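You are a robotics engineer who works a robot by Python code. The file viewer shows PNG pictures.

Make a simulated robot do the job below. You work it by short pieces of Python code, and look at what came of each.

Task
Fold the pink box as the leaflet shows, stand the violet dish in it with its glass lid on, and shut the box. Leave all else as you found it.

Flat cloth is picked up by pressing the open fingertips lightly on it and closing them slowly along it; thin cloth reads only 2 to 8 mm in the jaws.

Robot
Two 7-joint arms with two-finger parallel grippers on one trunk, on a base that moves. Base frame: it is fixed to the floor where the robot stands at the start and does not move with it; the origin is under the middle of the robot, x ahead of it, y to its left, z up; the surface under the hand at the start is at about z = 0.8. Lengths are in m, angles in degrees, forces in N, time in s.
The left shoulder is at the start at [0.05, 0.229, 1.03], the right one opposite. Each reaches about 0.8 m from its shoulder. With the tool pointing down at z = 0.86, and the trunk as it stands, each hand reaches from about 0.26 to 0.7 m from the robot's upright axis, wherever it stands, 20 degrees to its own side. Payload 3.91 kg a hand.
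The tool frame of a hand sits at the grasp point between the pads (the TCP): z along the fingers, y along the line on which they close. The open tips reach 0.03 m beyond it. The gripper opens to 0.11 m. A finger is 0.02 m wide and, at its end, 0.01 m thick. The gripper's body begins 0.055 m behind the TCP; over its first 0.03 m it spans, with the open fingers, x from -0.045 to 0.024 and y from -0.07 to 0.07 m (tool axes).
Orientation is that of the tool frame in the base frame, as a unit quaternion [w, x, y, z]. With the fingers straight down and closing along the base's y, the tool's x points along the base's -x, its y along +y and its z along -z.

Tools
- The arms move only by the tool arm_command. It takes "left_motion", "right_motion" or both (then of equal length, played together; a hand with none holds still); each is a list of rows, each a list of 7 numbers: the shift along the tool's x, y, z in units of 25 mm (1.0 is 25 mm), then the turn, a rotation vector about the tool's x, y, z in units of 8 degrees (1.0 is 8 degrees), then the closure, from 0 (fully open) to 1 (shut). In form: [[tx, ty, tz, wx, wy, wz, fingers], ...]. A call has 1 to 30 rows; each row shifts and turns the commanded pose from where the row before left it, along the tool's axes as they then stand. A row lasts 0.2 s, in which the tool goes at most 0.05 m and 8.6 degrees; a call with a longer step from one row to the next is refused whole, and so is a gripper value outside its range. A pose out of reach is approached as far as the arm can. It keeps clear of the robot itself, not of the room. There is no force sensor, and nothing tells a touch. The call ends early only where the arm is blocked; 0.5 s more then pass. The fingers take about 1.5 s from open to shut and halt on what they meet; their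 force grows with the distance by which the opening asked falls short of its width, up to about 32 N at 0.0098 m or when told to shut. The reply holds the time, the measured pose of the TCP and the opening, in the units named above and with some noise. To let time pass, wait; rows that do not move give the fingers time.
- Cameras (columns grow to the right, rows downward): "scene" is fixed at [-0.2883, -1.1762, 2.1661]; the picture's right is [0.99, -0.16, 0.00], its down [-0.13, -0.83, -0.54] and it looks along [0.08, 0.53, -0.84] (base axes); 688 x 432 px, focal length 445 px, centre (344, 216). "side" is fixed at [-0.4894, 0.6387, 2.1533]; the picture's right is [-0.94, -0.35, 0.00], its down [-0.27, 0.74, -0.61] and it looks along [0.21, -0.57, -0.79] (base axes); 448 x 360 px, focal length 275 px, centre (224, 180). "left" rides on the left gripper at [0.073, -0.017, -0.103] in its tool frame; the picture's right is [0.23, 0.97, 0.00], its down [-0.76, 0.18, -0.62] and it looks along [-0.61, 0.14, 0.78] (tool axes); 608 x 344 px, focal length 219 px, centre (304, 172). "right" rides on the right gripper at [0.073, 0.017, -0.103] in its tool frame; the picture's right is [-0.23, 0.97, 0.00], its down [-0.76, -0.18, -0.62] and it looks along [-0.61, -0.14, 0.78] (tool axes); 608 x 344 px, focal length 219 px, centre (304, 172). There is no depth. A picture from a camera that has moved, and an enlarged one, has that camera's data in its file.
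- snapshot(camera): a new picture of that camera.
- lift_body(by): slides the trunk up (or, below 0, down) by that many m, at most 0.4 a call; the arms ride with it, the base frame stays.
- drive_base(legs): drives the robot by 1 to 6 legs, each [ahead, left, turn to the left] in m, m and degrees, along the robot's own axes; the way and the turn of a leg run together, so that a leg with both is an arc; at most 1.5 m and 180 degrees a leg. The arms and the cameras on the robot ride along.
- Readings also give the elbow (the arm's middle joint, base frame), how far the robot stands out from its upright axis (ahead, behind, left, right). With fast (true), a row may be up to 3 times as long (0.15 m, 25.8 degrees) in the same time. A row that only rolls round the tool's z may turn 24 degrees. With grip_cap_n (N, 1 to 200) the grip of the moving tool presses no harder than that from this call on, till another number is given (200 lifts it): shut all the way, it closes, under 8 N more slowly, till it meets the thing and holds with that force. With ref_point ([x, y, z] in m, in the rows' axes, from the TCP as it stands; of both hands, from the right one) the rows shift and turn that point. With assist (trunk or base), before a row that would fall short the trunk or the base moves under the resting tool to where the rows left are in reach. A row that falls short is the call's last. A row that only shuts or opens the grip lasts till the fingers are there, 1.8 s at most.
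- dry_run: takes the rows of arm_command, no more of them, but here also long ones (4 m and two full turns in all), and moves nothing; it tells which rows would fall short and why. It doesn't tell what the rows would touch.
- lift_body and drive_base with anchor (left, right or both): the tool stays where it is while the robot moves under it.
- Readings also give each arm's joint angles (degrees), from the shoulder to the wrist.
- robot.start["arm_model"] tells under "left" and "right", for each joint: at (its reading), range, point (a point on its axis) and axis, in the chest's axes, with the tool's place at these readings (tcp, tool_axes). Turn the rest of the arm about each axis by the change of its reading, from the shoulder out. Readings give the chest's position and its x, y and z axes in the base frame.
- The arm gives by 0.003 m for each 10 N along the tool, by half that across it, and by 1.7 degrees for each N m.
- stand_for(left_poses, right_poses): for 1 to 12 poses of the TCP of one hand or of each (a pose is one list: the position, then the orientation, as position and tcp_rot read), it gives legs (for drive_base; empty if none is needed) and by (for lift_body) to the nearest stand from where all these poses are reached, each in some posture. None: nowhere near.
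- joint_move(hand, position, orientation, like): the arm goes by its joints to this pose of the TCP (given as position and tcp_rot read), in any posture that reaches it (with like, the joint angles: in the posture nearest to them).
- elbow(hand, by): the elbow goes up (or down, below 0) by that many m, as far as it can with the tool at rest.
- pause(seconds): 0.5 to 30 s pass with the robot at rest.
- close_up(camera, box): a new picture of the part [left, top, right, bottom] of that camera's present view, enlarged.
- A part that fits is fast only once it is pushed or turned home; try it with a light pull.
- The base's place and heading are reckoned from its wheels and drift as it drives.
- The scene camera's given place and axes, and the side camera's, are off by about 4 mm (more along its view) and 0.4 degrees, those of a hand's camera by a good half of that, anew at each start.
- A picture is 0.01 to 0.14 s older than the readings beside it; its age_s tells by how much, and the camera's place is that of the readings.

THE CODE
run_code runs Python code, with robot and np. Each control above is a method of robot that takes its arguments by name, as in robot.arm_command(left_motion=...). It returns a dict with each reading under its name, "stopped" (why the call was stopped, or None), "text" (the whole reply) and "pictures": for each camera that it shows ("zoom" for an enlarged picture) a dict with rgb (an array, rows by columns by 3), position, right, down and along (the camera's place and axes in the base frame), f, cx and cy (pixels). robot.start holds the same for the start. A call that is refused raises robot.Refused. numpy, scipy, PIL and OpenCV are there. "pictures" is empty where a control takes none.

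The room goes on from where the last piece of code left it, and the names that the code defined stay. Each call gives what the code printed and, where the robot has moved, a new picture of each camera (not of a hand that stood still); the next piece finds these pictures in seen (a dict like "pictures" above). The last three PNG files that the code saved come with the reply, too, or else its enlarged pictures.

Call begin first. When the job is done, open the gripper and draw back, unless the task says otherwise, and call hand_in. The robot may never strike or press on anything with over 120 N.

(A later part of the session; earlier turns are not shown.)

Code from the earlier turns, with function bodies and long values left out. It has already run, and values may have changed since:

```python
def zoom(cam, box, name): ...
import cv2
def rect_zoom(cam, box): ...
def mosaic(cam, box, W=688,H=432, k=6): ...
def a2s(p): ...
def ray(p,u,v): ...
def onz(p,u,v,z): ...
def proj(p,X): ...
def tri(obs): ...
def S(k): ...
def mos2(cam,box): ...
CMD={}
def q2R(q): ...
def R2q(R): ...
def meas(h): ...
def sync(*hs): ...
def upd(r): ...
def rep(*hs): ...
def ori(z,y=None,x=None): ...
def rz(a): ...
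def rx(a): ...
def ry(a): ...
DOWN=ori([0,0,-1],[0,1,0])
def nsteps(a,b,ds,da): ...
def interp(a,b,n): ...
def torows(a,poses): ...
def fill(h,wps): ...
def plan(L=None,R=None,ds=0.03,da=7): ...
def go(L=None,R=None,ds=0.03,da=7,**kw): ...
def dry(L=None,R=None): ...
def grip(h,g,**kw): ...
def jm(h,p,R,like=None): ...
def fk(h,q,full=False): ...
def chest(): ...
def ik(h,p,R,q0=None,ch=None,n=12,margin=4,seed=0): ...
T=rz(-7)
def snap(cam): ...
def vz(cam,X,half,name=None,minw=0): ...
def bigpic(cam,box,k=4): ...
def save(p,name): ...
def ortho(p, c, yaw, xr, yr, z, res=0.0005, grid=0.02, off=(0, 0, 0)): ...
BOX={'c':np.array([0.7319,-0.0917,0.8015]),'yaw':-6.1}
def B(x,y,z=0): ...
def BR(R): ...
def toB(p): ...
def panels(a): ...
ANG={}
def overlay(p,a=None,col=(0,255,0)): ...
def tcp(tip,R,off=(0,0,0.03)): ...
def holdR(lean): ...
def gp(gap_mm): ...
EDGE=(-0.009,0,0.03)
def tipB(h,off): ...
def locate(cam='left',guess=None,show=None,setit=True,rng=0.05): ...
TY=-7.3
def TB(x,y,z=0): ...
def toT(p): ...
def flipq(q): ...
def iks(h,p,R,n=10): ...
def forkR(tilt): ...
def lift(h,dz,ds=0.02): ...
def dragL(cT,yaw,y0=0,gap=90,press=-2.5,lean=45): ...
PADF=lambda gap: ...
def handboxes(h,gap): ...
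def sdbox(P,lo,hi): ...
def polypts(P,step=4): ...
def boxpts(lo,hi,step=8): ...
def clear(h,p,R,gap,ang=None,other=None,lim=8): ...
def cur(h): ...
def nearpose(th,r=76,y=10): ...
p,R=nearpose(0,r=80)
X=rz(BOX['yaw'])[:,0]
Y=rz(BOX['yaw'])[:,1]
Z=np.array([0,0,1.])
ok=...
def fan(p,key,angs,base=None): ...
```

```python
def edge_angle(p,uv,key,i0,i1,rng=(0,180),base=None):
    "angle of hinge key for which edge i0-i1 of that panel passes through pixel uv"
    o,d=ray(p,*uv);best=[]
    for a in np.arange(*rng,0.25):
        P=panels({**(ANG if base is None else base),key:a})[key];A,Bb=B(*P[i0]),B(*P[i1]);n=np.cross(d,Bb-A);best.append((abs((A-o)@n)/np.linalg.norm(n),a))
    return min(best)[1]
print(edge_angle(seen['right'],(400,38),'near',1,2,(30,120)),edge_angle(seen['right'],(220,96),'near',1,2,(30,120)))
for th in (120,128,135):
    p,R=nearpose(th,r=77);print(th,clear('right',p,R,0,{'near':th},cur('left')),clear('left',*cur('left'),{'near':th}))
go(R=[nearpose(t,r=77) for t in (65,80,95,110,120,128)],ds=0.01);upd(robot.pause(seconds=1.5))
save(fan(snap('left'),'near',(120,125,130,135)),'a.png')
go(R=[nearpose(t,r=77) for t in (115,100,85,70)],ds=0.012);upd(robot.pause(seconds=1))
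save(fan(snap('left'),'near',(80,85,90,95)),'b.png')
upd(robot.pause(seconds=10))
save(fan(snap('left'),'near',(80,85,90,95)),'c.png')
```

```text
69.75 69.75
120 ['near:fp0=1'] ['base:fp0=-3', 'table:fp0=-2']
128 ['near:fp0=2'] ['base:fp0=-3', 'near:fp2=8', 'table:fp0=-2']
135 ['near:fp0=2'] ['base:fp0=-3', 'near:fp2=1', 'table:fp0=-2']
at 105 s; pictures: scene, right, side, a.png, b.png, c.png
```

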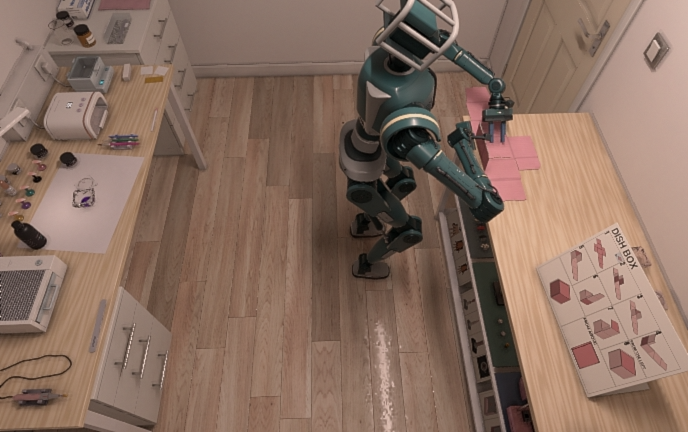

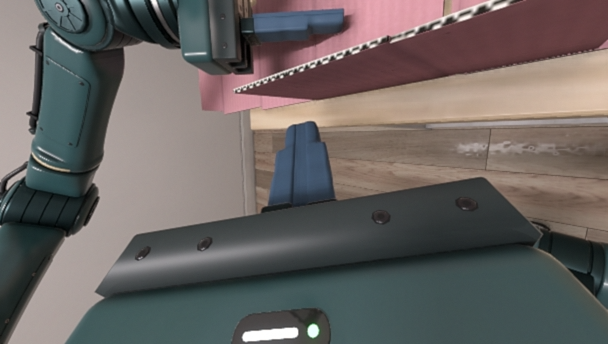

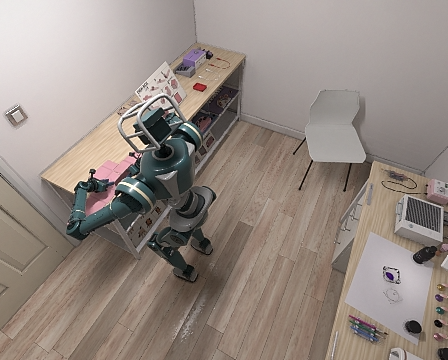

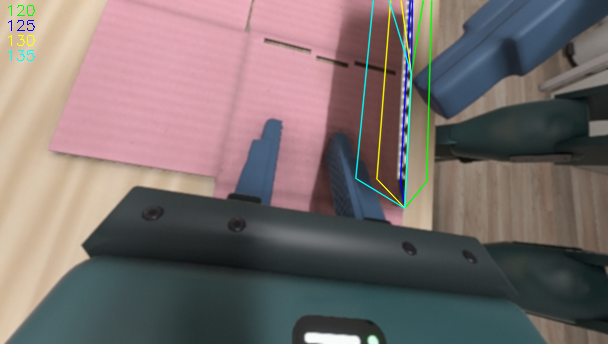

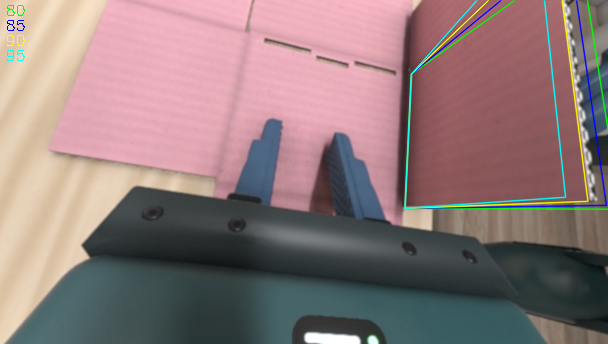

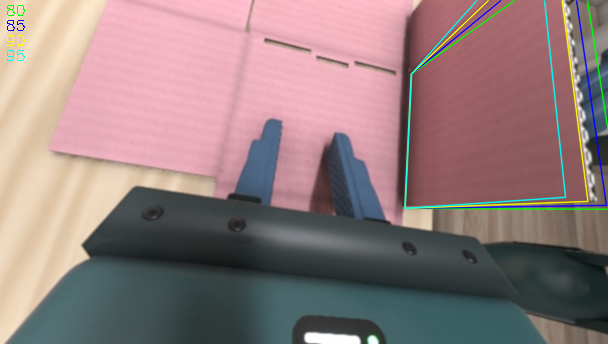

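```python
ANG['near']=90
locate()
p,R=CMD['right'][:2]
go(R=[(p-0.01*X-0.04*Y+0.07*Z,R),(p+0.03*X-0.25*Y+0.14*Z,R)])
lift('left',0.02)
RV=BR(rz(90)@DOWN)
go(L=[(tcp(B(0,35,130),holdR(40)),holdR(40),gp(50)),(tcp(B(-67,19,125),RV),RV)]);rep()
locate(setit=False)
save(overlay(snap('left')),'a.png')
```

```text
box [ 0.4914 -0.0987] -5.38 slot dist 0.0735 shift [ 1.6 -0.3  0. ]
!! clock: 105.6
left_position: [0.5122, -0.0579, 0.8297]
left_tcp_rot: [-0.314, -0.605, 0.674, -0.284]
left_finger_gap: 0.0339
left_joint angles: [55.5, 40.9, -76.4, 88.6, 108.6, -47.6, 116.6]
left_elbow: [0.3391, 0.3159, 1.0128]
right_position: [0.3621, -0.13, 0.9518]
right_tcp_rot: [-0.32, 0.899, -0.047, 0.294]
right_finger_gap: 0.0002
right_joint angles: [72.0, 45.3, -94.3, 143.9, 25.9, -58.4, -69.4]
right_elbow: [0.2448, -0.5348, 1.0743]
right hand out of reach, approached as far as the arm can: row 3 (row 3: joint 4 at its end (1 is at the shoulder); short by 0.01 m and 0.0 degrees)
right joints allow a turn about the tool's z of: [280.0, -170.0]
trunk travel left (down, up): [-0.369, 0.134]
robot x, y, heading: [0.0305, -0.0692, -7.1]
stands out: [0.528, 0.295, 0.486, 0.496]
chest position: [0.0323, -0.0683, 1.1495]
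chest axes: [[0.9922, -0.1244, 0.0003], [0.1244, 0.9922, 0.0], [-0.0003, 0.0001, 1.0]]
left p [ 0.4229 -0.0726  0.9614] err mm [-3.5  0.9  3.4] rot err [ 0.1 -0.2  0.3] z [ 0.  0. -1.] y [-1.    0.09 -0.  ] gap 0.0504 q [65.1, 19.0, -62.2, 109.7, 72.3, -114.7, 172.9]
right p [ 0.3615 -0.1297  0.9512] err mm [-0.6  0.3 -0.6] rot err [-0.1 -0.1 -0.1] z [ 0.56  0.55 -0.62] y [ 0.1  -0.79 -0.6 ] gap 0.0002 q [71.9, 45.2, -94.4, 143.8, 25.7, -58.3, -69.4]
t 108.7 base [0.0305, -0.0692, -7.1] chest [0.0326, -0.0686, 1.15] out [0.444, 0.295, 0.377, 0.496]
slot pairs found 0 0
at 109 s; pictures: scene, right, left, side, a.png
```

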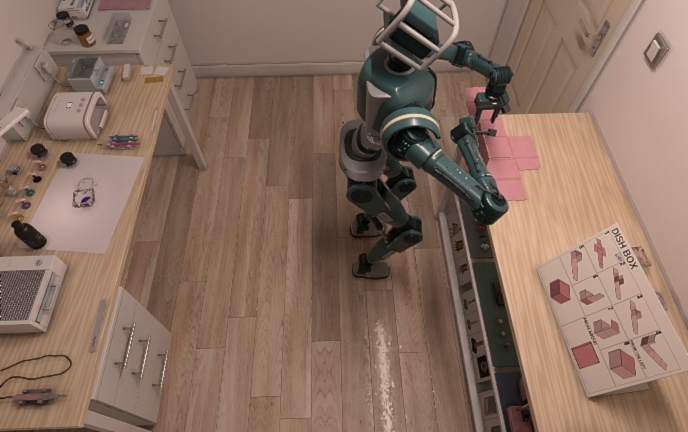

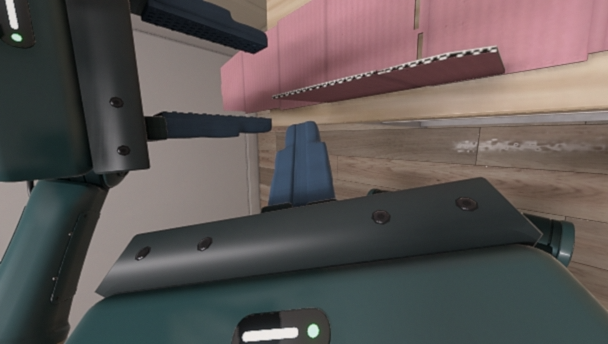

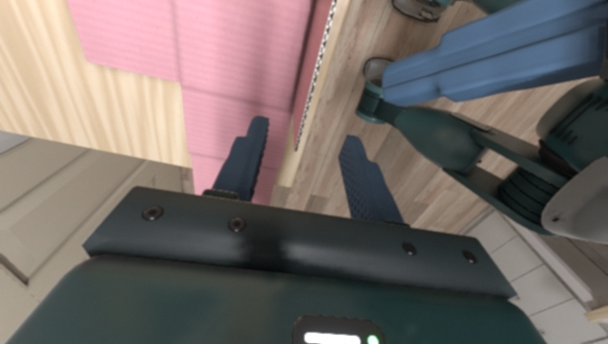

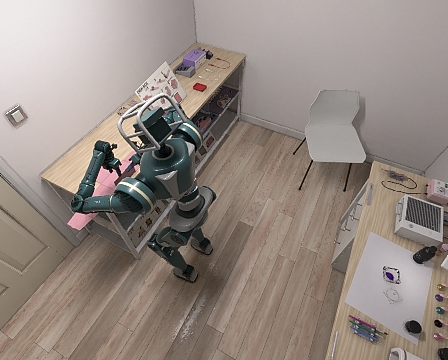

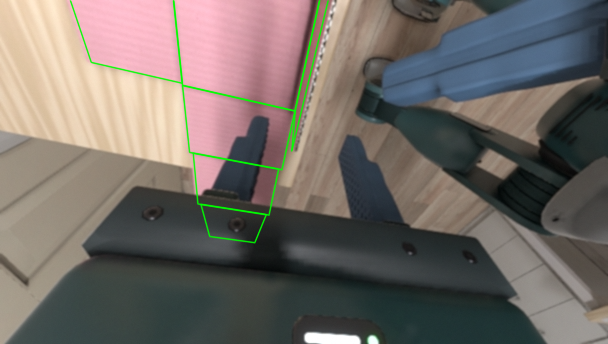

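```python
_go=go
class Short(Exception): pass
def go(*a,**k):
    if not _go(*a,**k): raise Short()
    return True
p,R=CMD['right'][:2]
RP=T@rx(20)@rz(90)@DOWN
go(R=[(p+0.05*X-0.08*Y+0.01*Z,R),(np.array([0.40,-0.40,0.99]),RP)])
r=upd(robot.elbow(hand='left',by=0.10));rep()
```

```text
left p [ 0.4229 -0.072   0.9605] err mm [-3.5  1.5  2.5] rot err [-0.  -0.2  0.3] z [ 0. -0. -1.] y [-1.    0.09 -0.  ] gap 0.0504 q [64.4, 19.0, -62.2, 109.6, 71.6, -114.6, 172.5]
right p [ 0.399  -0.398   0.9895] err mm [-1.   2.  -0.5] rot err [ 0.2 -0.1 -0.2] z [ 0.04  0.34 -0.94] y [-0.99  0.12 -0.  ] gap 0.0002 q [91.4, 73.3, -88.9, 112.2, 107.1, -79.5, -52.2]
t 113.3 base [0.0305, -0.0692, -7.1] chest [0.0337, -0.0685, 1.1525] out [0.46, 0.295, 0.377, 0.582]
at 113 s; pictures: scene, right, side
```

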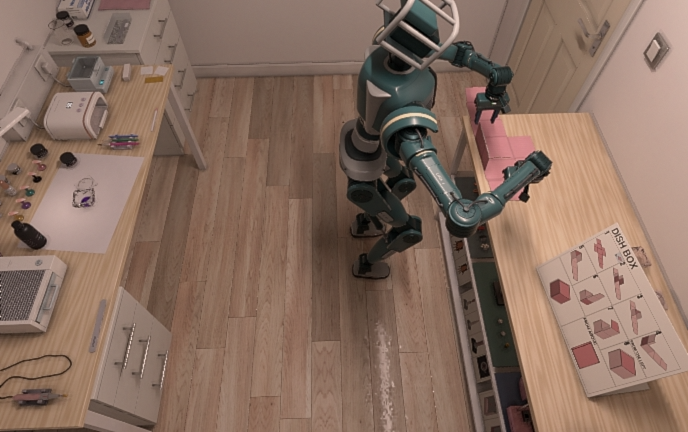

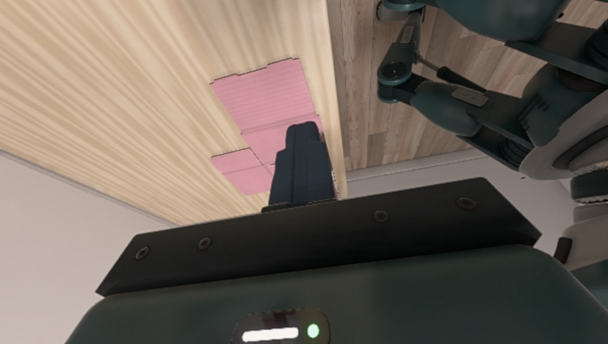

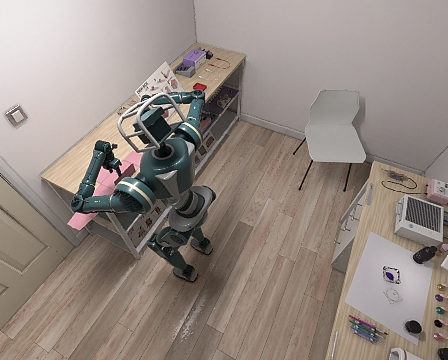

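```python
print(r['text'][:300])
c0=BOX['c'].copy();yaw0=BOX['yaw']
G=B(-68,19,40)-c0
def carry(cT,dyaw,dz): 
    c=np.array([cT[0],cT[1],c0[2]+dz]);R=rz(dyaw)@RV
    return tcp(c+rz(dyaw)@G,R),R
dy=TY-180-yaw0
path=[carry(c0,0,0.0),carry(c0,0,0.02),carry(TB(140,-185),-20,0.02),carry(TB(145,-185),-60,0.02),carry(TB(145,-170),-100,0.02),carry(TB(135,-140),-140,0.02),carry(TB(100,-100),dy,0.02),carry(TB(100,-100),dy,0.0)]
dry(L=path)
for k in (0,4,7): iks('left',*path[k],n=4);print()
```

```text
clock: 113.3
left_position: [0.4229, -0.072, 0.9605]
left_tcp_rot: [0.001, -0.675, 0.738, -0.001]
left_finger_gap: 0.0504
left_joint angles: [64.4, 19.0, -62.2, 109.6, 71.6, -114.6, 172.5]
left_elbow: [0.3933, 0.203, 1.0294]
left hand out of reach, approached as far as the arm can: row 1
right_posit
every row is in reach
   [  57.   21.  -70.  107.   62. -104.  168.] [0.374 0.216 0.998] flip [-118.  104.  -12.]
   [ 121.    1. -143.  107.  -61.   37.  -13.] [0.384 0.111 1.297] flip [119. -37. 167.]
   [  50.   18.  -61.  107. -125.  111.  -16.] [0.355 0.202 0.966] flip [  55. -111.  164.]

   [ 72.  21. -73.  75.  71. -95.  42.] [0.404 0.212 1.065] flip [-109.   95. -138.]

   [ 74.  21. -81.  75.  74. -89. -37.] [0.407 0.207 1.072] flip [-106.   89.  143.]
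   [ 109.    6. -143.   74.  -50.   52.  134.] [0.41  0.138 1.238] flip [130. -52. -46.]
at 113 s; pictures: scene, side
```

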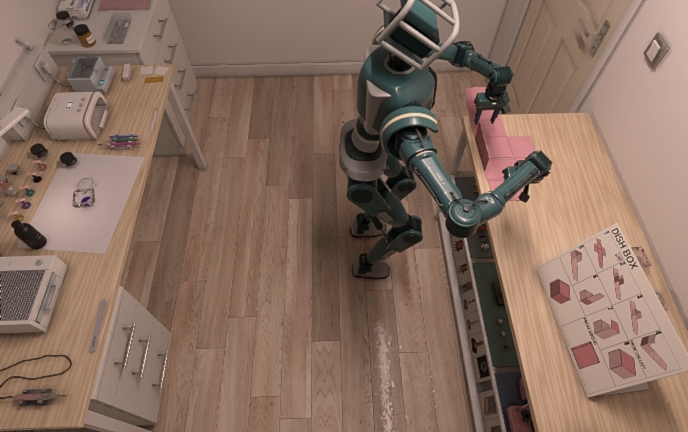

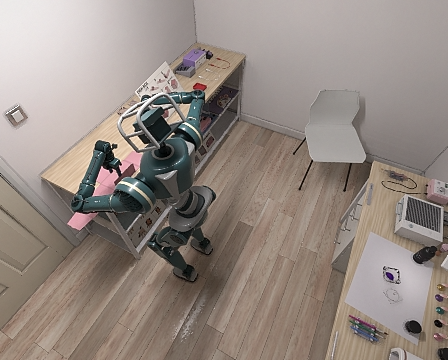

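```python
go(L=[path[0]],ds=0.015);rep('left')
grip('left',1,grip_cap_n=20);rep('left')
go(L=[path[1]],ds=0.008);rep('left')
save(vz('right',B(0,-60,0),0.2),'a.png');save(vz('scene',B(0,0,0),0.3),'b.png')
```

```text
left p [ 0.4242 -0.0739  0.8747] err mm [-1.2 -0.5  1.7] rot err [ 0.1 -0.1  0.3] z [ 0.  0. -1.] y [-1.    0.09 -0.  ] gap 0.0504 q [61.6, 22.6, -74.0, 107.1, 65.9, -101.2, 170.4]
t 114.9 base [0.0305, -0.0692, -7.1] chest [0.0322, -0.069, 1.15] out [0.46, 0.295, 0.392, 0.582]
left p [ 0.4242 -0.0738  0.8747] err mm [-1.2 -0.4  1.7] rot err [ 0.1 -0.2  0.3] z [ 0.  0. -1.] y [-1.    0.09 -0.  ] gap 0.0027 q [61.6, 22.6, -74.0, 107.1, 65.8, -101.2, 170.4]
t 117.3 base [0.0305, -0.0692, -7.1] chest [0.0321, -0.069, 1.15] out [0.46, 0.295, 0.392, 0.582]
left p [ 0.4251 -0.0712  0.8966] err mm [-0.3  2.2  3.6] rot err [ 0.1 -0.2  0.3] z [ 0.  0. -1.] y [-1.    0.09 -0.  ] gap 0.0027 q [64.2, 22.7, -73.2, 108.2, 68.8, -102.8, 171.6]
t 118.3 base [0.0305, -0.0692, -7.1] chest [0.0331, -0.0682, 1.1491] out [0.46, 0.295, 0.393, 0.583]
at 118 s; pictures: scene, left, side, a.png, b.png
```

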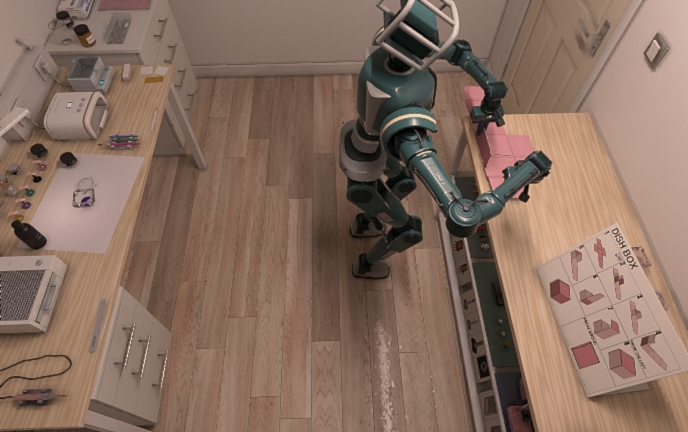

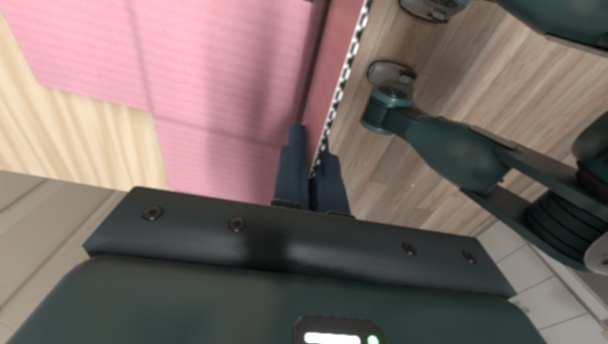

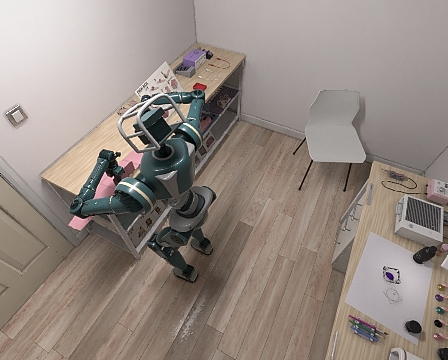

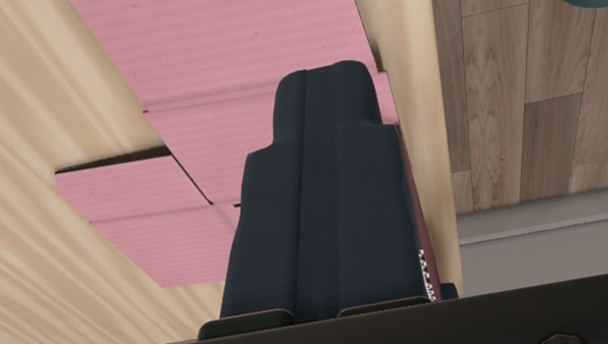

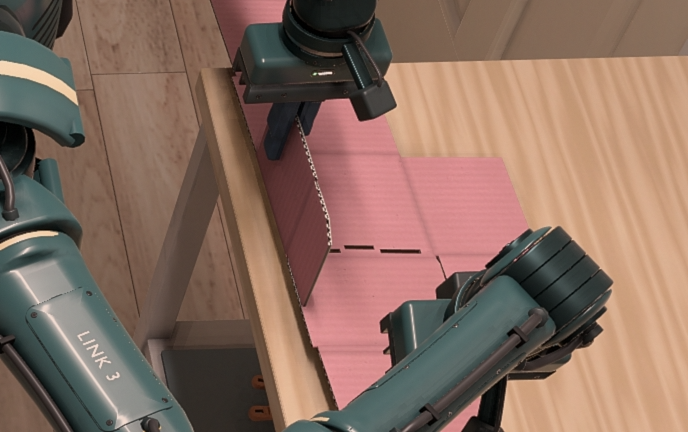

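```python
go(L=path[2:4],ds=0.012,da=4);rep('left')
```

```text
left p [ 0.5296 -0.0329  0.8941] err mm [-2.6  2.4  1.1] rot err [ 0.  -0.1  0.3] z [ 0.  0. -1.] y [-0.42  0.91 -0.  ] gap 0.0027 q [71.9, 25.9, -76.5, 89.0, 73.5, -94.9, 92.6]
t 121.9 base [0.0305, -0.0692, -7.1] chest [0.0331, -0.0681, 1.1495] out [0.539, 0.295, 0.414, 0.582]
at 122 s; pictures: scene, left, side
```

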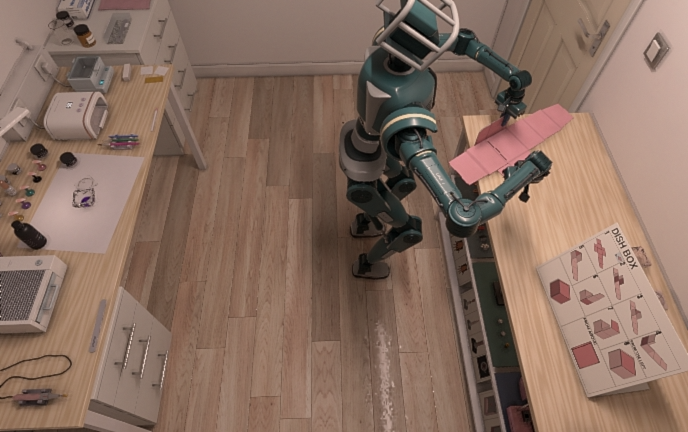

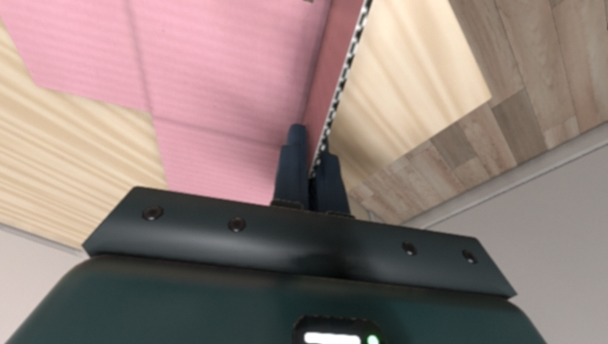

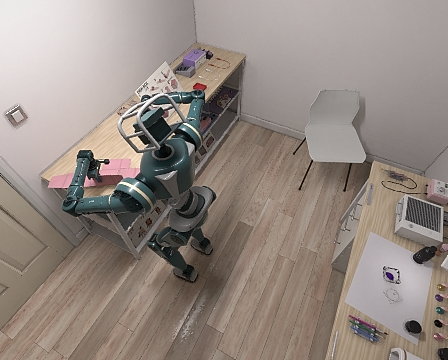

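```python
go(L=path[4:7],ds=0.012,da=4);go(L=[path[7]],ds=0.006);rep('left')
grip('left',gp(40));
BOX['c'][:2]=TB(100,-100)[:2];BOX['yaw']=TY-180
lift('left',0.085)
save(overlay(snap('left')),'a.png');save(overlay(vz('scene',B(0,0,0),0.3)),'b.png')
```

```text
left p [ 0.5724 -0.0409  0.876 ] err mm [-2.   1.6  3. ] rot err [ 0.2 -0.2  0.2] z [ 0.  0. -1.] y [ 0.99 -0.12  0.  ] gap 0.0027 q [76.3, 21.3, -83.8, 75.3, 77.2, -88.0, -36.3]
t 130.2 base [0.0305, -0.0692, -7.1] chest [0.0331, -0.0681, 1.1494] out [0.588, 0.295, 0.389, 0.582]
at 132 s; pictures: scene, left, side, a.png, b.png
```

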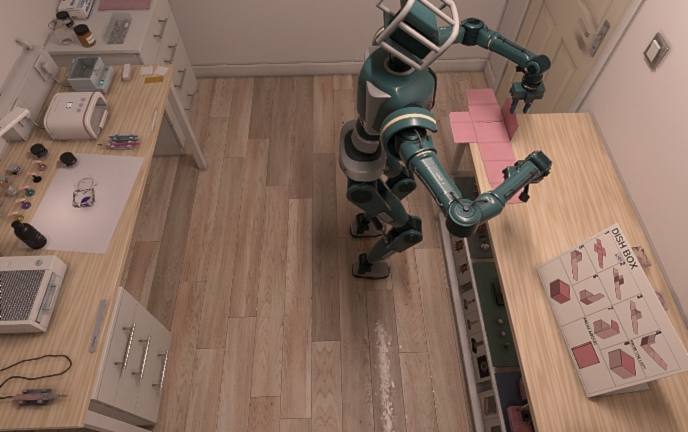

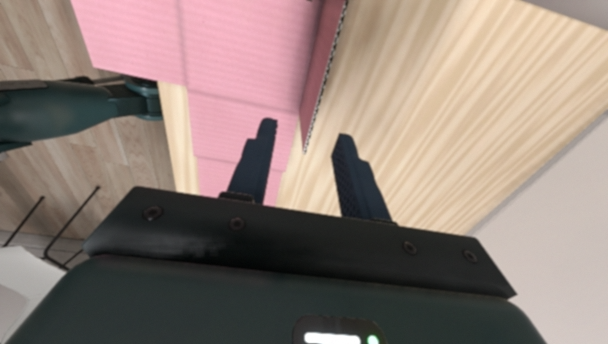

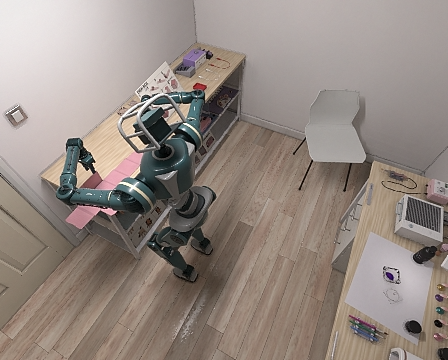

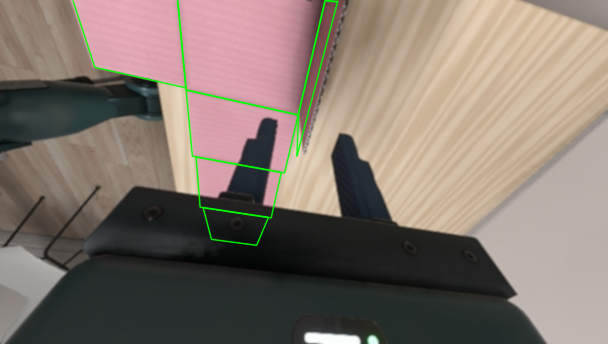

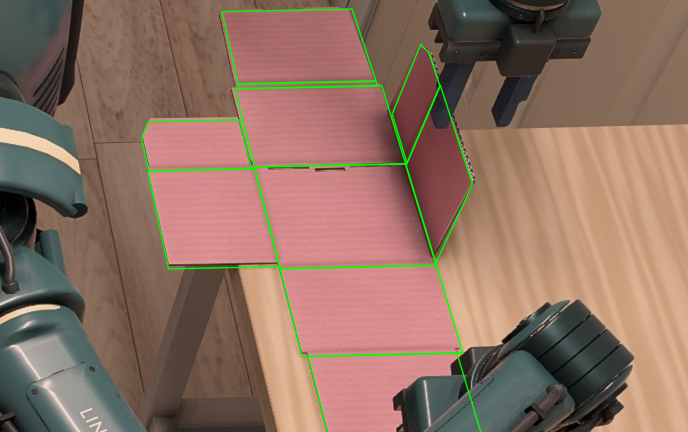

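```python
lift('left',0.02)
r=upd(robot.drive_base(legs=[[0,0.11,0]]));sync();rep()
def mirror(p,R):
    M=np.diag([-1.,1,1]);Rb=rz(BOX['yaw']).T@R
    return B(*(M@toB(p))),BR(M@Rb@np.diag([1.,-1,1]))
def farpose(th,r=77,y=10): return mirror(*nearpose(th,r,y))
RH=holdR(50);RHp=(tcp(B(-15,25,-3),RH,EDGE),RH,34)
iks('right',*RHp[:2]);print();iks('left',*farpose(0));print();iks('left',*farpose(120))
for th in (0,30,60,90,128):
    p,R=farpose(th,r=80);print(th,clear('left',p,R,0,{'near':88,'far':th},RHp),clear('right',*RHp,{'near':88,'far':th}))
```

```text
left p [0.5854 0.0677 0.9825] err mm [0. 0. 0.] rot err [0. 0. 0.] z [ 0.  0. -1.] y [ 0.99 -0.12  0.  ] gap 0.0396 q [85.8, 22.0, -79.2, 77.8, 84.0, -98.2, -34.9]
right p [ 0.4129 -0.2914  0.9887] err mm [0. 0. 0.] rot err [0. 0. 0.] z [ 0.04  0.34 -0.94] y [-0.99  0.12 -0.  ] gap 0.0002 q [94.2, 73.2, -91.6, 112.2, 107.9, -79.1, -52.4]
t 134.9 base [0.0427, 0.0441, -7.3] chest [0.0466, 0.0389, 1.1497] out [0.587, 0.295, 0.395, 0.582]
   [  96.   23. -141.   85.   16.   27. -117.] [ 0.342 -0.339  1.165] flip [-164.  -27.   63.]
   [  93.   26. -135.   85.    3.   27. -108.] [ 0.336 -0.352  1.151] flip [-177.  -27.   72.]
   [  28.   13.  -24.   85. -112.   83.  -63.] [ 0.215 -0.277  0.889] flip [ 68. -83. 117.]
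   [  28.   14.  -25.   85. -111.   82.  -63.] [ 0.215 -0.279  0.89 ] flip [ 69. -82. 117.]
   [ 48.  33. -64.  85. -83.  55. -60.] [ 0.253 -0.373  0.976] flip [ 97. -55. 120.]
   [  87.   31. -124.   85.  160.  -28.   88.] [ 0.322 -0.371  1.122] flip [-20.  28. -92.]

   [  49.   40. -108.  125.  -13.  -48.  -58.] [0.329 0.421 0.981] flip [167.  48. 122.]
   [  56.   38. -116.  125.  -15.  -49.  -49.] [0.353 0.408 1.001] flip [165.  49. 131.]
   [ -27.   -1.  -21.  125. -159.   57.   10.] [0.001 0.264 0.864] flip [  21.  -57. -170.]
   [ -32.  -19.  -11.  125. -159.   64.  -11.] [-0.026  0.173  0.892] flip [ 21. -64. 169.]
   [ -20.   14.  -31.  125.   18.  -52. -150.] [0.048 0.335 0.858] flip [-162.   52.   30.]

   [ 69.  42. -98. 125.  23. -44. -73.] [0.374 0.422 1.058] flip [-157.   44.  107.]
   [ 100.   30. -132.  125.    4.  -37.  -30.] [0.415 0.366 1.182] flip [-176.   37.  150.]
   [  16.   22.  -39.  125. -151.   68.   52.] [0.231 0.352 0.873] flip [  29.  -68. -128.]
   [   7.    9.  -27.  125. -154.   76.   38.] [0.183 0.292 0.846] flip [  26.  -76. -142.]
   [   9.   13.  -30.  125.   27.  -74. -138.] [0.196 0.311 0.852] flip [-153.   74.   42.]
0 ['far:fp1=3', 'farear:rail=2'] ['base:fp0=-2', 'table:fp0=-1']
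30 ['far:fp1=4'] ['base:fp0=-2', 'table:fp0=-1']
60 ['far:fp0=0'] ['base:fp0=-2', 'table:fp0=-1']
90 ['far:fm0=0'] ['base:fp0=-2', 'table:fp0=-1']
128 ['far:fm0=2'] ['base:fp0=-2', 'far:fm2=5', 'table:fp0=-1']
at 135 s; pictures: scene, right, left, side
```

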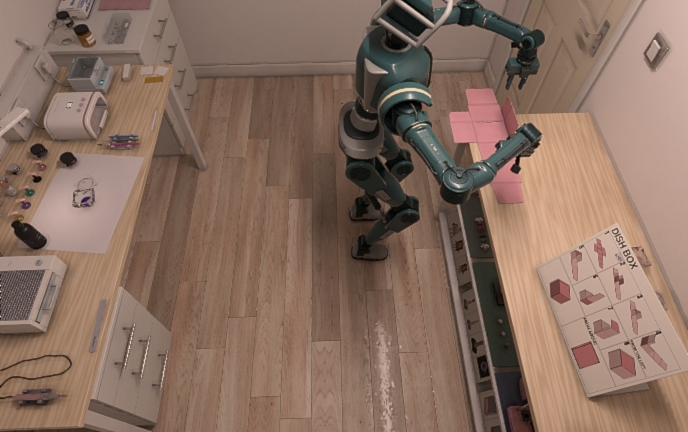

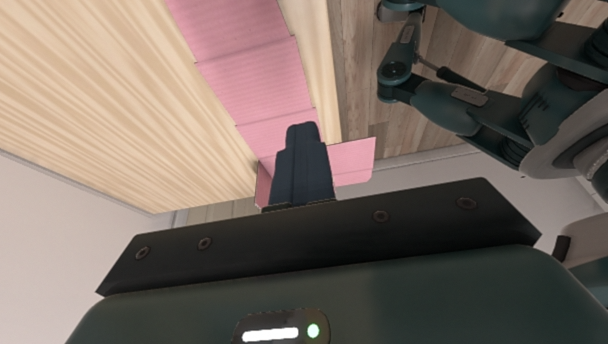

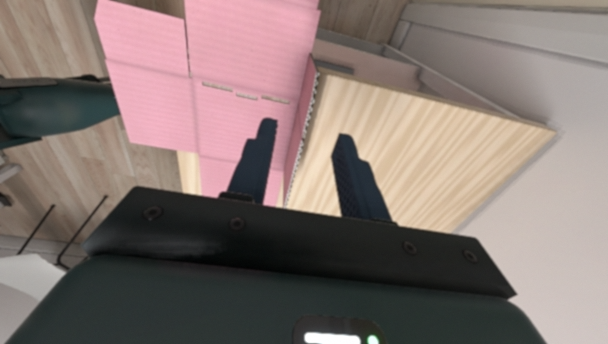

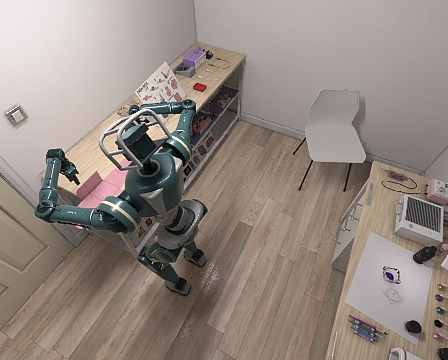

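```python
X=rz(TY)[:,0];Y=rz(TY)[:,1]
locate('left')
p,R=farpose(0,r=80)
go(L=[(CMD['left'][0]+0.06*Y,None,1),(p+0.16*Z+0.10*X+0.10*Y,R),(p-0.015*X+0.09*Z+0.01*Y,R)],
   R=[(np.array([0.44,-0.27,0.98]),T@rx(25)@DOWN,gp(34)),(tcp(B(-15,90,110),RH,EDGE),RH),(tcp(B(-15,25,30),RH,EDGE),RH)]);rep()
locate('right')
save(overlay(snap('right')),'a.png')
```

```text
box [ 0.5101 -0.0132] 173.14 slot dist 0.0732 shift [-0.5 -1.9  0. ]
left p [0.337  0.022  0.8692] err mm [ 0.4 -4.   2.5] rot err [-0.   0.1  0.4] z [ 0.43 -0.65 -0.62] y [-0.27 -0.75  0.61] gap 0.0 q [43.6, 45.0, -92.1, 142.0, 1.6, -60.2, -73.5]
right p [ 0.5204 -0.0567  0.86  ] err mm [0.6 0.2 0.8] rot err [-0.3  0.   0.1] z [ 0.09  0.76 -0.65] y [ 0.99 -0.12 -0.  ] gap 0.0343 q [78.7, 36.4, -104.3, 88.4, 130.2, -35.3, 112.0]
t 143.2 base [0.0427, 0.0445, -7.3] chest [0.0467, 0.0394, 1.1498] out [0.538, 0.295, 0.493, 0.467]
box [ 0.5086 -0.0106] 173.37 slot dist 0.0741 shift [ 1.8 -2.5  0. ]
at 143 s; pictures: scene, right, left, side, a.png
```

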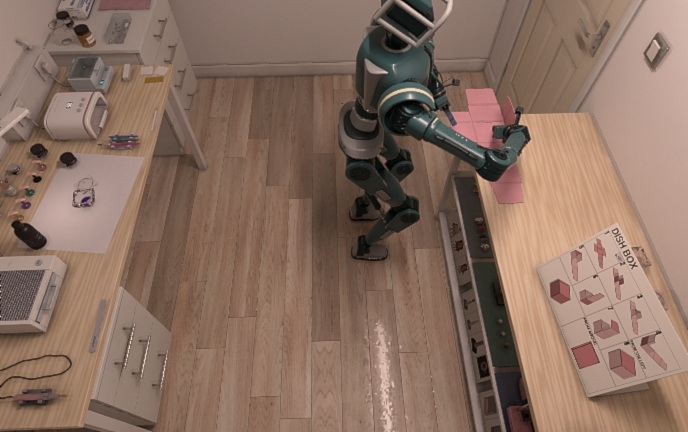

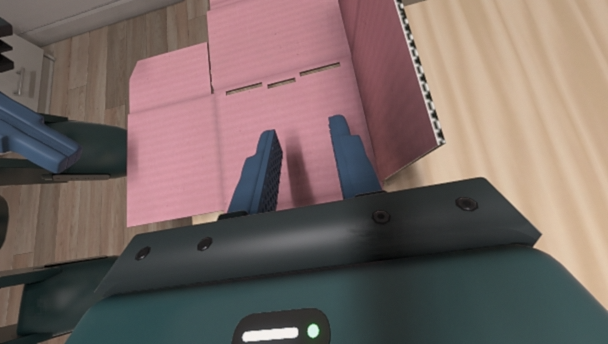

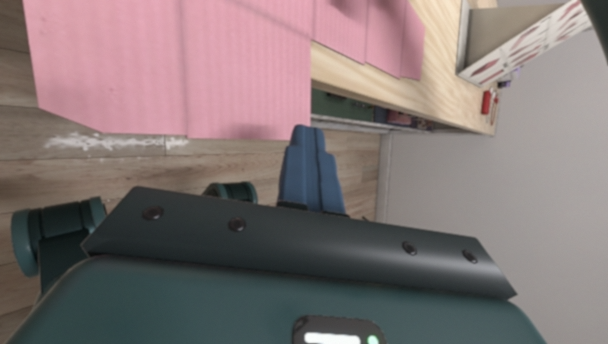

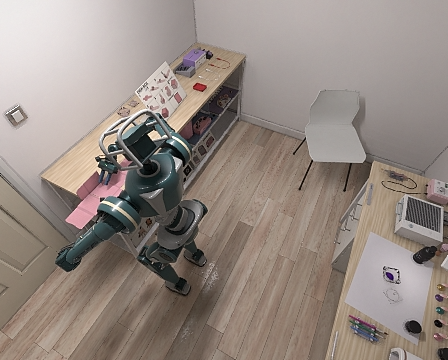

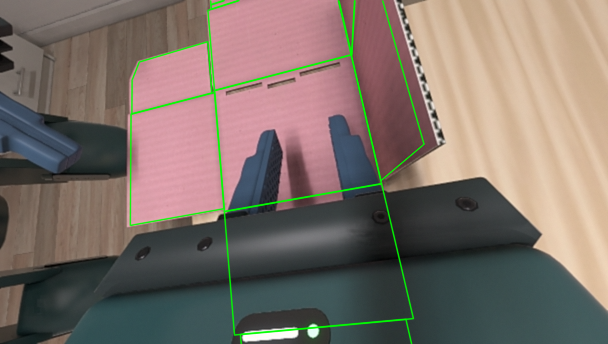

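```python
print('near',edge_angle(seen['right'],(420,72),'near',1,2,(30,120)))
RH=holdR(50)
go(R=[(tcp(B(-15,25,-3.5),RH,EDGE),RH)],ds=0.01)
p,R=farpose(0,r=80)
go(L=[(p-0.018*X+0.03*Z,R),(p-0.018*X,R),(p,R)],ds=0.015);rep()
go(L=[farpose(t,r=80) for t in (10,20,30,40)]+[farpose(t,r=77) for t in (50,60,70,80,90,100,110,120,128)],ds=0.01);rep()
save(fan(snap('right'),'far',(120,125,130,135)),'a.png')
go(L=[farpose(t,r=77) for t in (115,100,85,70)],ds=0.012);upd(robot.pause(seconds=0.5))
locate('right')
save(fan(snap('right'),'far',(80,85,90,95)),'b.png')
save(fan(snap('left'),'far',(80,85,90,95)),'c.png')
```

```text
near 86.25
left p [0.3476 0.0159 0.7786] err mm [-1.  -0.3  1.9] rot err [-0.1  0.2 -0. ] z [ 0.43 -0.66 -0.62] y [-0.27 -0.75  0.61] gap 0.0 q [35.5, 42.5, -94.5, 125.9, -10.0, -47.1, -70.2]
right p [ 0.5186 -0.0538  0.8291] err mm [-0.   0.4  3.4] rot err [-0.  -0.2 -0.1] z [ 0.09  0.76 -0.64] y [ 0.99 -0.12  0.  ] gap 0.0343 q [74.0, 34.8, -103.0, 85.0, 130.1, -34.9, 108.1]
t 146.7 base [0.0427, 0.0445, -7.3] chest [0.0462, 0.0396, 1.1497] out [0.537, 0.295, 0.484, 0.459]
left p [0.4641 0.0019 0.8852] err mm [ 0.5 -0.9  1.5] rot err [-0.1  0.2 -0.1] z [ 0.43 -0.66 -0.62] y [-0.27 -0.75  0.61] gap 0.0 q [59.1, 42.3, -86.9, 123.1, 27.0, -45.7, -83.5]
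right p [ 0.5186 -0.0538  0.8291] err mm [-0.   0.4  3.4] rot err [-0.  -0.3 -0.3] z [ 0.1   0.76 -0.64] y [ 0.99 -0.12  0.  ] gap 0.0343 q [74.0, 34.8, -103.0, 85.0, 130.1, -34.9, 108.1]
t 152.7 base [0.0427, 0.0445, -7.3] chest [0.0462, 0.0395, 1.1498] out [0.537, 0.295, 0.482, 0.459]
box [ 0.5066 -0.01  ] 173.37 slot dist 0.0748 shift [ 2.1 -0.3  0. ]
at 155 s; pictures: scene, right, left, side, a.png, b.png, c.png
```

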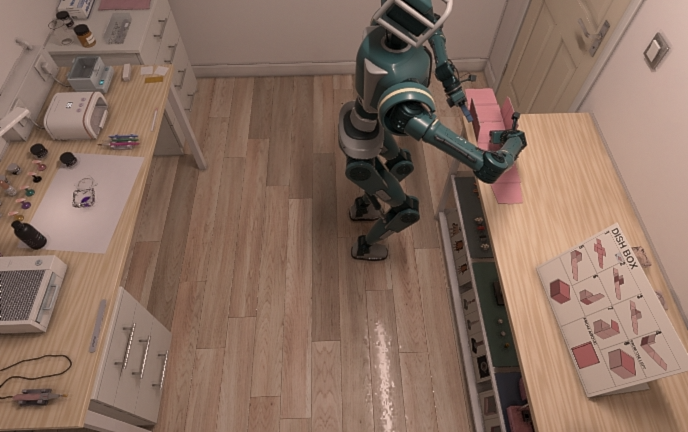

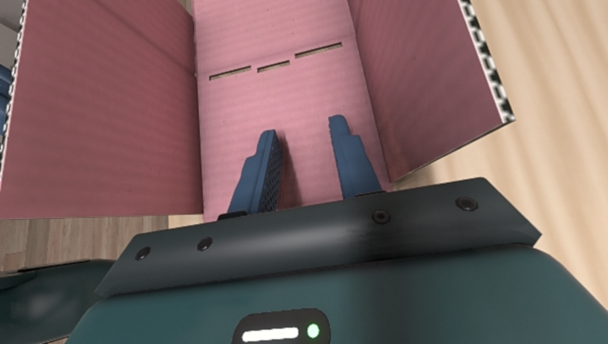

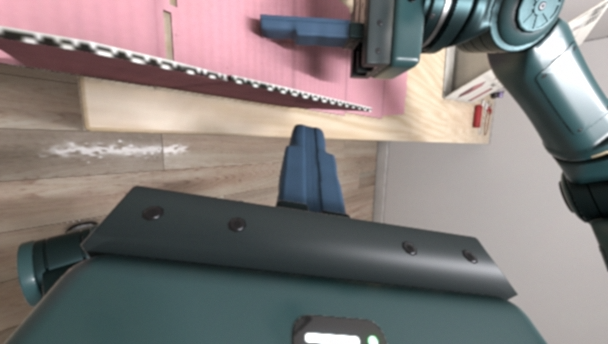

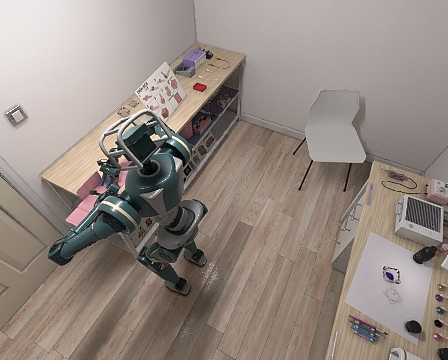

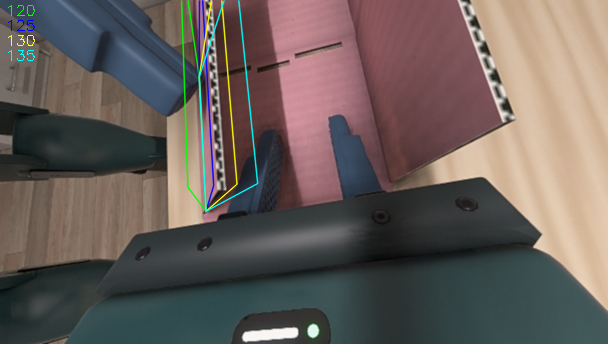

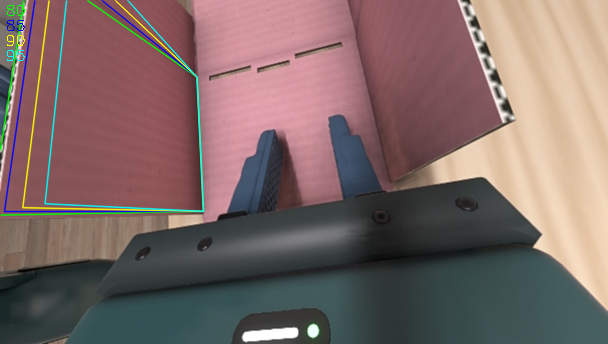

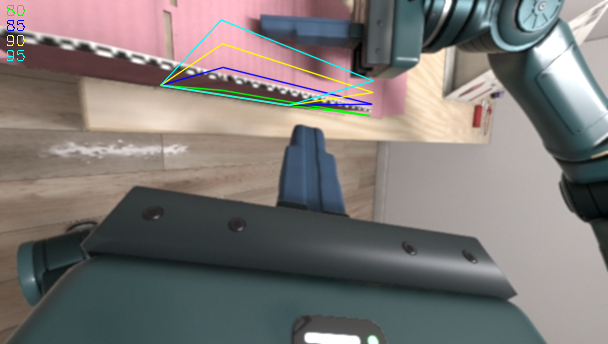

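```python
ANG['near']=87;ANG['far']=83
def hold(h,x,y,gap,lean=50,press=-3.5):
    k=h[0].upper();R=holdR(lean)
    lift(h,0.012);go(**{k:[(tcp(B(x,y,9),R,EDGE),R,gp(gap))]},ds=0.015);grip(h,gp(gap))
    go(**{k:[(tcp(B(x,y,press),R,EDGE),R)]},ds=0.01)
hold('right',-12,38,30)
for th in (128,135):
    p,R=farpose(th,r=77);print(th,clear('left',p,R,0,{'near':88,'far':th},cur('right')),clear('right',*cur('right'),{'near':88,'far':th}))
go(L=[farpose(t,r=77) for t in (85,100,110,120,128,135)],ds=0.01)
save(fan(snap('right'),'far',(125,130,135,140)),'a.png')
go(L=[farpose(t,r=77) for t in (120,100,85,72)],ds=0.012);upd(robot.pause(seconds=0.5))
locate('right')
save(fan(snap('right'),'far',(80,85,90,95)),'b.png')
save(fan(snap('left'),'far',(80,85,90,95)),'c.png')
```

```text
128 ['far:fm0=2'] ['base:fp0=-2', 'table:fp0=-2']
135 ['far:fm0=2'] ['base:fp0=-2', 'far:fm1=6', 'table:fp0=-2']
box [ 0.5075 -0.0114] 173.02 slot dist 0.0739 shift [-1.1  1.3  0. ]
at 164 s; pictures: scene, right, left, side, a.png, b.png, c.png
```

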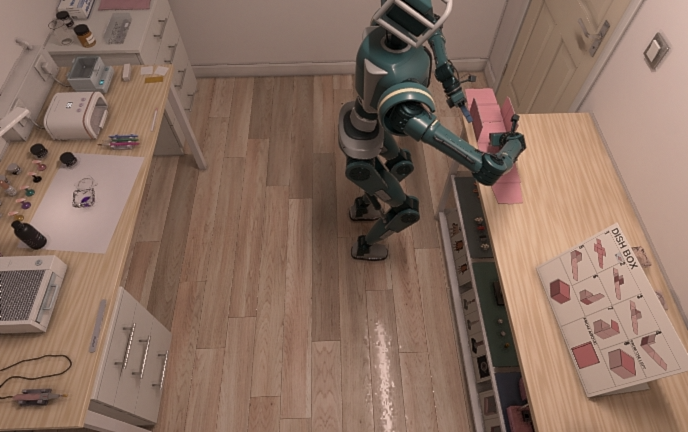

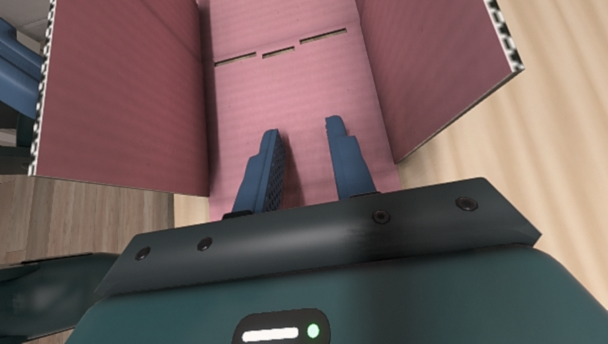

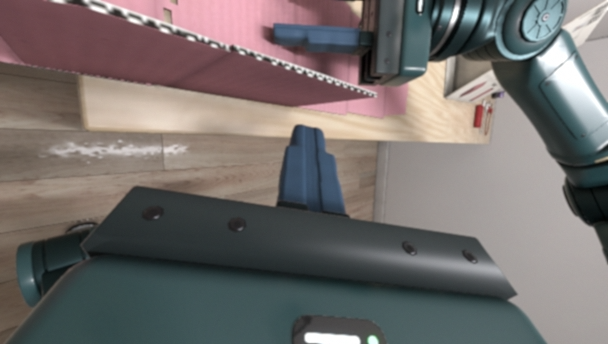

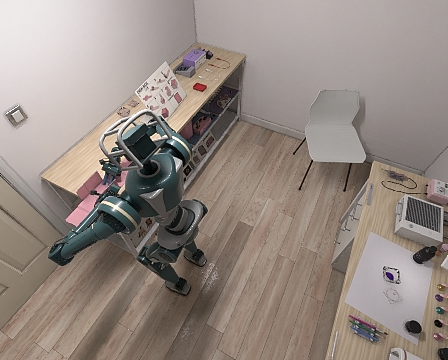

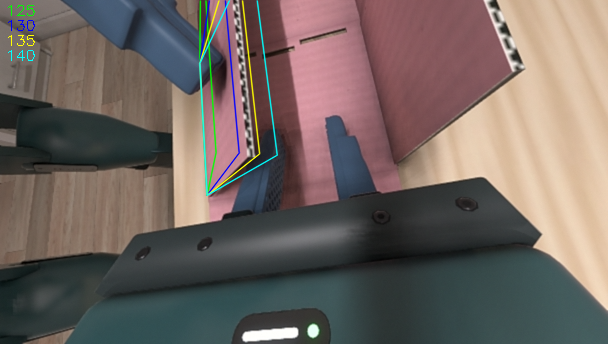

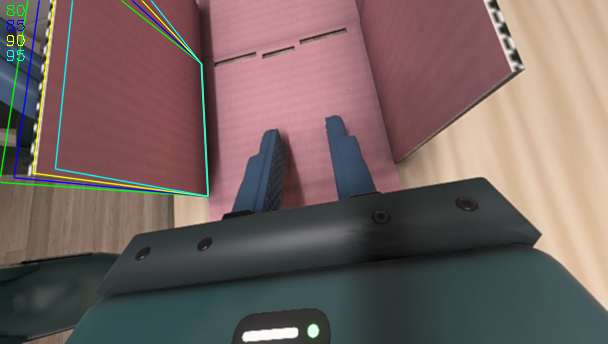

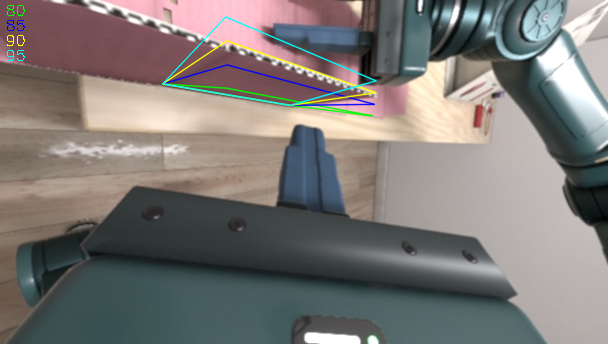

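```python
ANG['far']=89
print('near',edge_angle(seen['right'],(499,35),'near',1,2,(30,120)),'far',edge_angle(seen['right'],(47,60),'far',1,2,(30,120)))
p,R=CMD['left'][:2]
def wallpose(th,r=75,y=-5,d=(0.2,0.55,-0.8)):
    # shut fingertip on the outside of the box's -X wall
    R=ori(d,x=[0,-1,0])
    u=np.array([-np.cos(np.radians(th)),0,np.sin(np.radians(th))]);n=np.array([-u[2],0,u[0]])
    nt=R.T@n;off=3+10*abs(nt[0])+10*abs(nt[1])
    return tcp(B(*(np.array([-67,y,0])+u*r+n*off)),BR(R)),BR(R)
for th in (75,90,110,128):
    q=wallpose(th);print(th,clear('left',*q,0,{'near':max(th,87),'far':89},cur('right')),clear('right',*cur('right'),{'near':max(th,87),'far':89}))
iks('left',*wallpose(75),n=4)
RL=BR(ori((0,0.2,-1),x=[0,-1,0]))
view=(tcp(B(0,-70,135),RL),RL)
dry(L=[(p+0.03*Y+0.06*Z+0.01*X,R),view,(wallpose(75)[0]+0.06*Z,wallpose(75)[1]),wallpose(75),wallpose(128)])
print(clear('left',*view,0,ANG,cur('right')))
```

```text
near 86.5 far 90.0
75 [] ['base:fp0=-3', 'table:fp0=-2']
90 ['near:fm1=1'] ['base:fp0=-3', 'table:fp0=-2']
110 ['near:fm0=3'] ['base:fp0=-3', 'table:fp0=-2']
128 ['near:fm0=3'] ['base:fp0=-3', 'near:fp1=-2', 'table:fp0=-2']
   [ 67.  11. -57.  49.  90. -88. -55.] [0.415 0.264 1.038] flip [-90.  88. 125.]
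   [  99.    5. -143.   48.   -3.   63.  101.] [0.433 0.236 1.181] flip [177. -63. -79.]
every row is in reach
[]
at 164 s; pictures: scene, side
```

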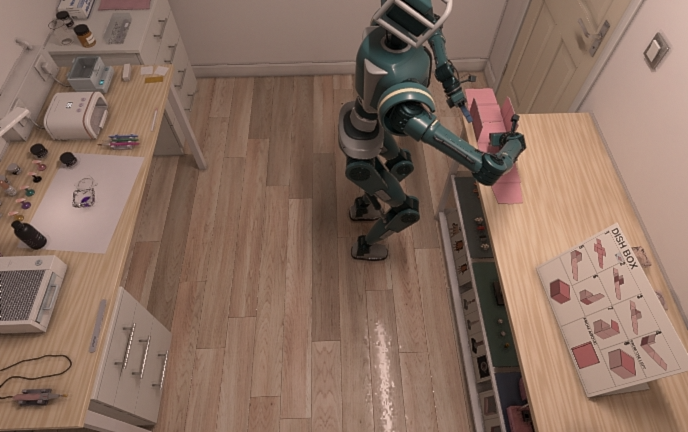

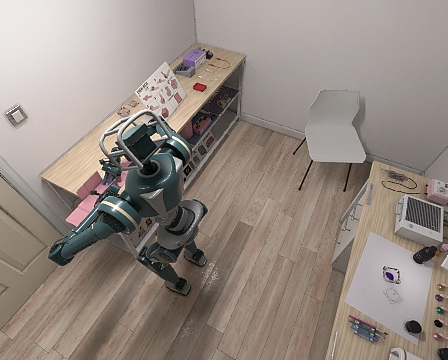

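```python
go(L=[(p+0.03*Y+0.06*Z+0.01*X,R),view]);grip('left',gp(80));rep()
locate('left',setit=False)
a=bigpic('left',[130,0,490,200],3);save(overlay(a),'a.png')
```

```text
left p [0.5183 0.0636 0.9697] err mm [ 1.6 -0.3  2.3] rot err [0.1 0.1 0. ] z [-0.03 -0.19 -0.98] y [ 0.99 -0.12 -0.  ] gap 0.0802 q [73.0, 30.1, -66.1, 98.0, 82.3, -96.5, -25.8]
right p [ 0.5125 -0.0638  0.8298] err mm [0.4 2.4 4.1] rot err [ 0.3 -0.3 -0.1] z [ 0.09  0.76 -0.64] y [ 0.99 -0.12  0.  ] gap 0.0299 q [74.3, 37.0, -103.5, 86.8, 130.9, -34.7, 106.9]
t 168.9 base [0.0427, 0.0445, -7.3] chest [0.0458, 0.039, 1.1482] out [0.531, 0.295, 0.438, 0.469]
box [ 0.5078 -0.0132] 173.03 slot dist 0.0726 shift [-0.5  1.8  0. ]
at 169 s; pictures: scene, left, side, a.png
```

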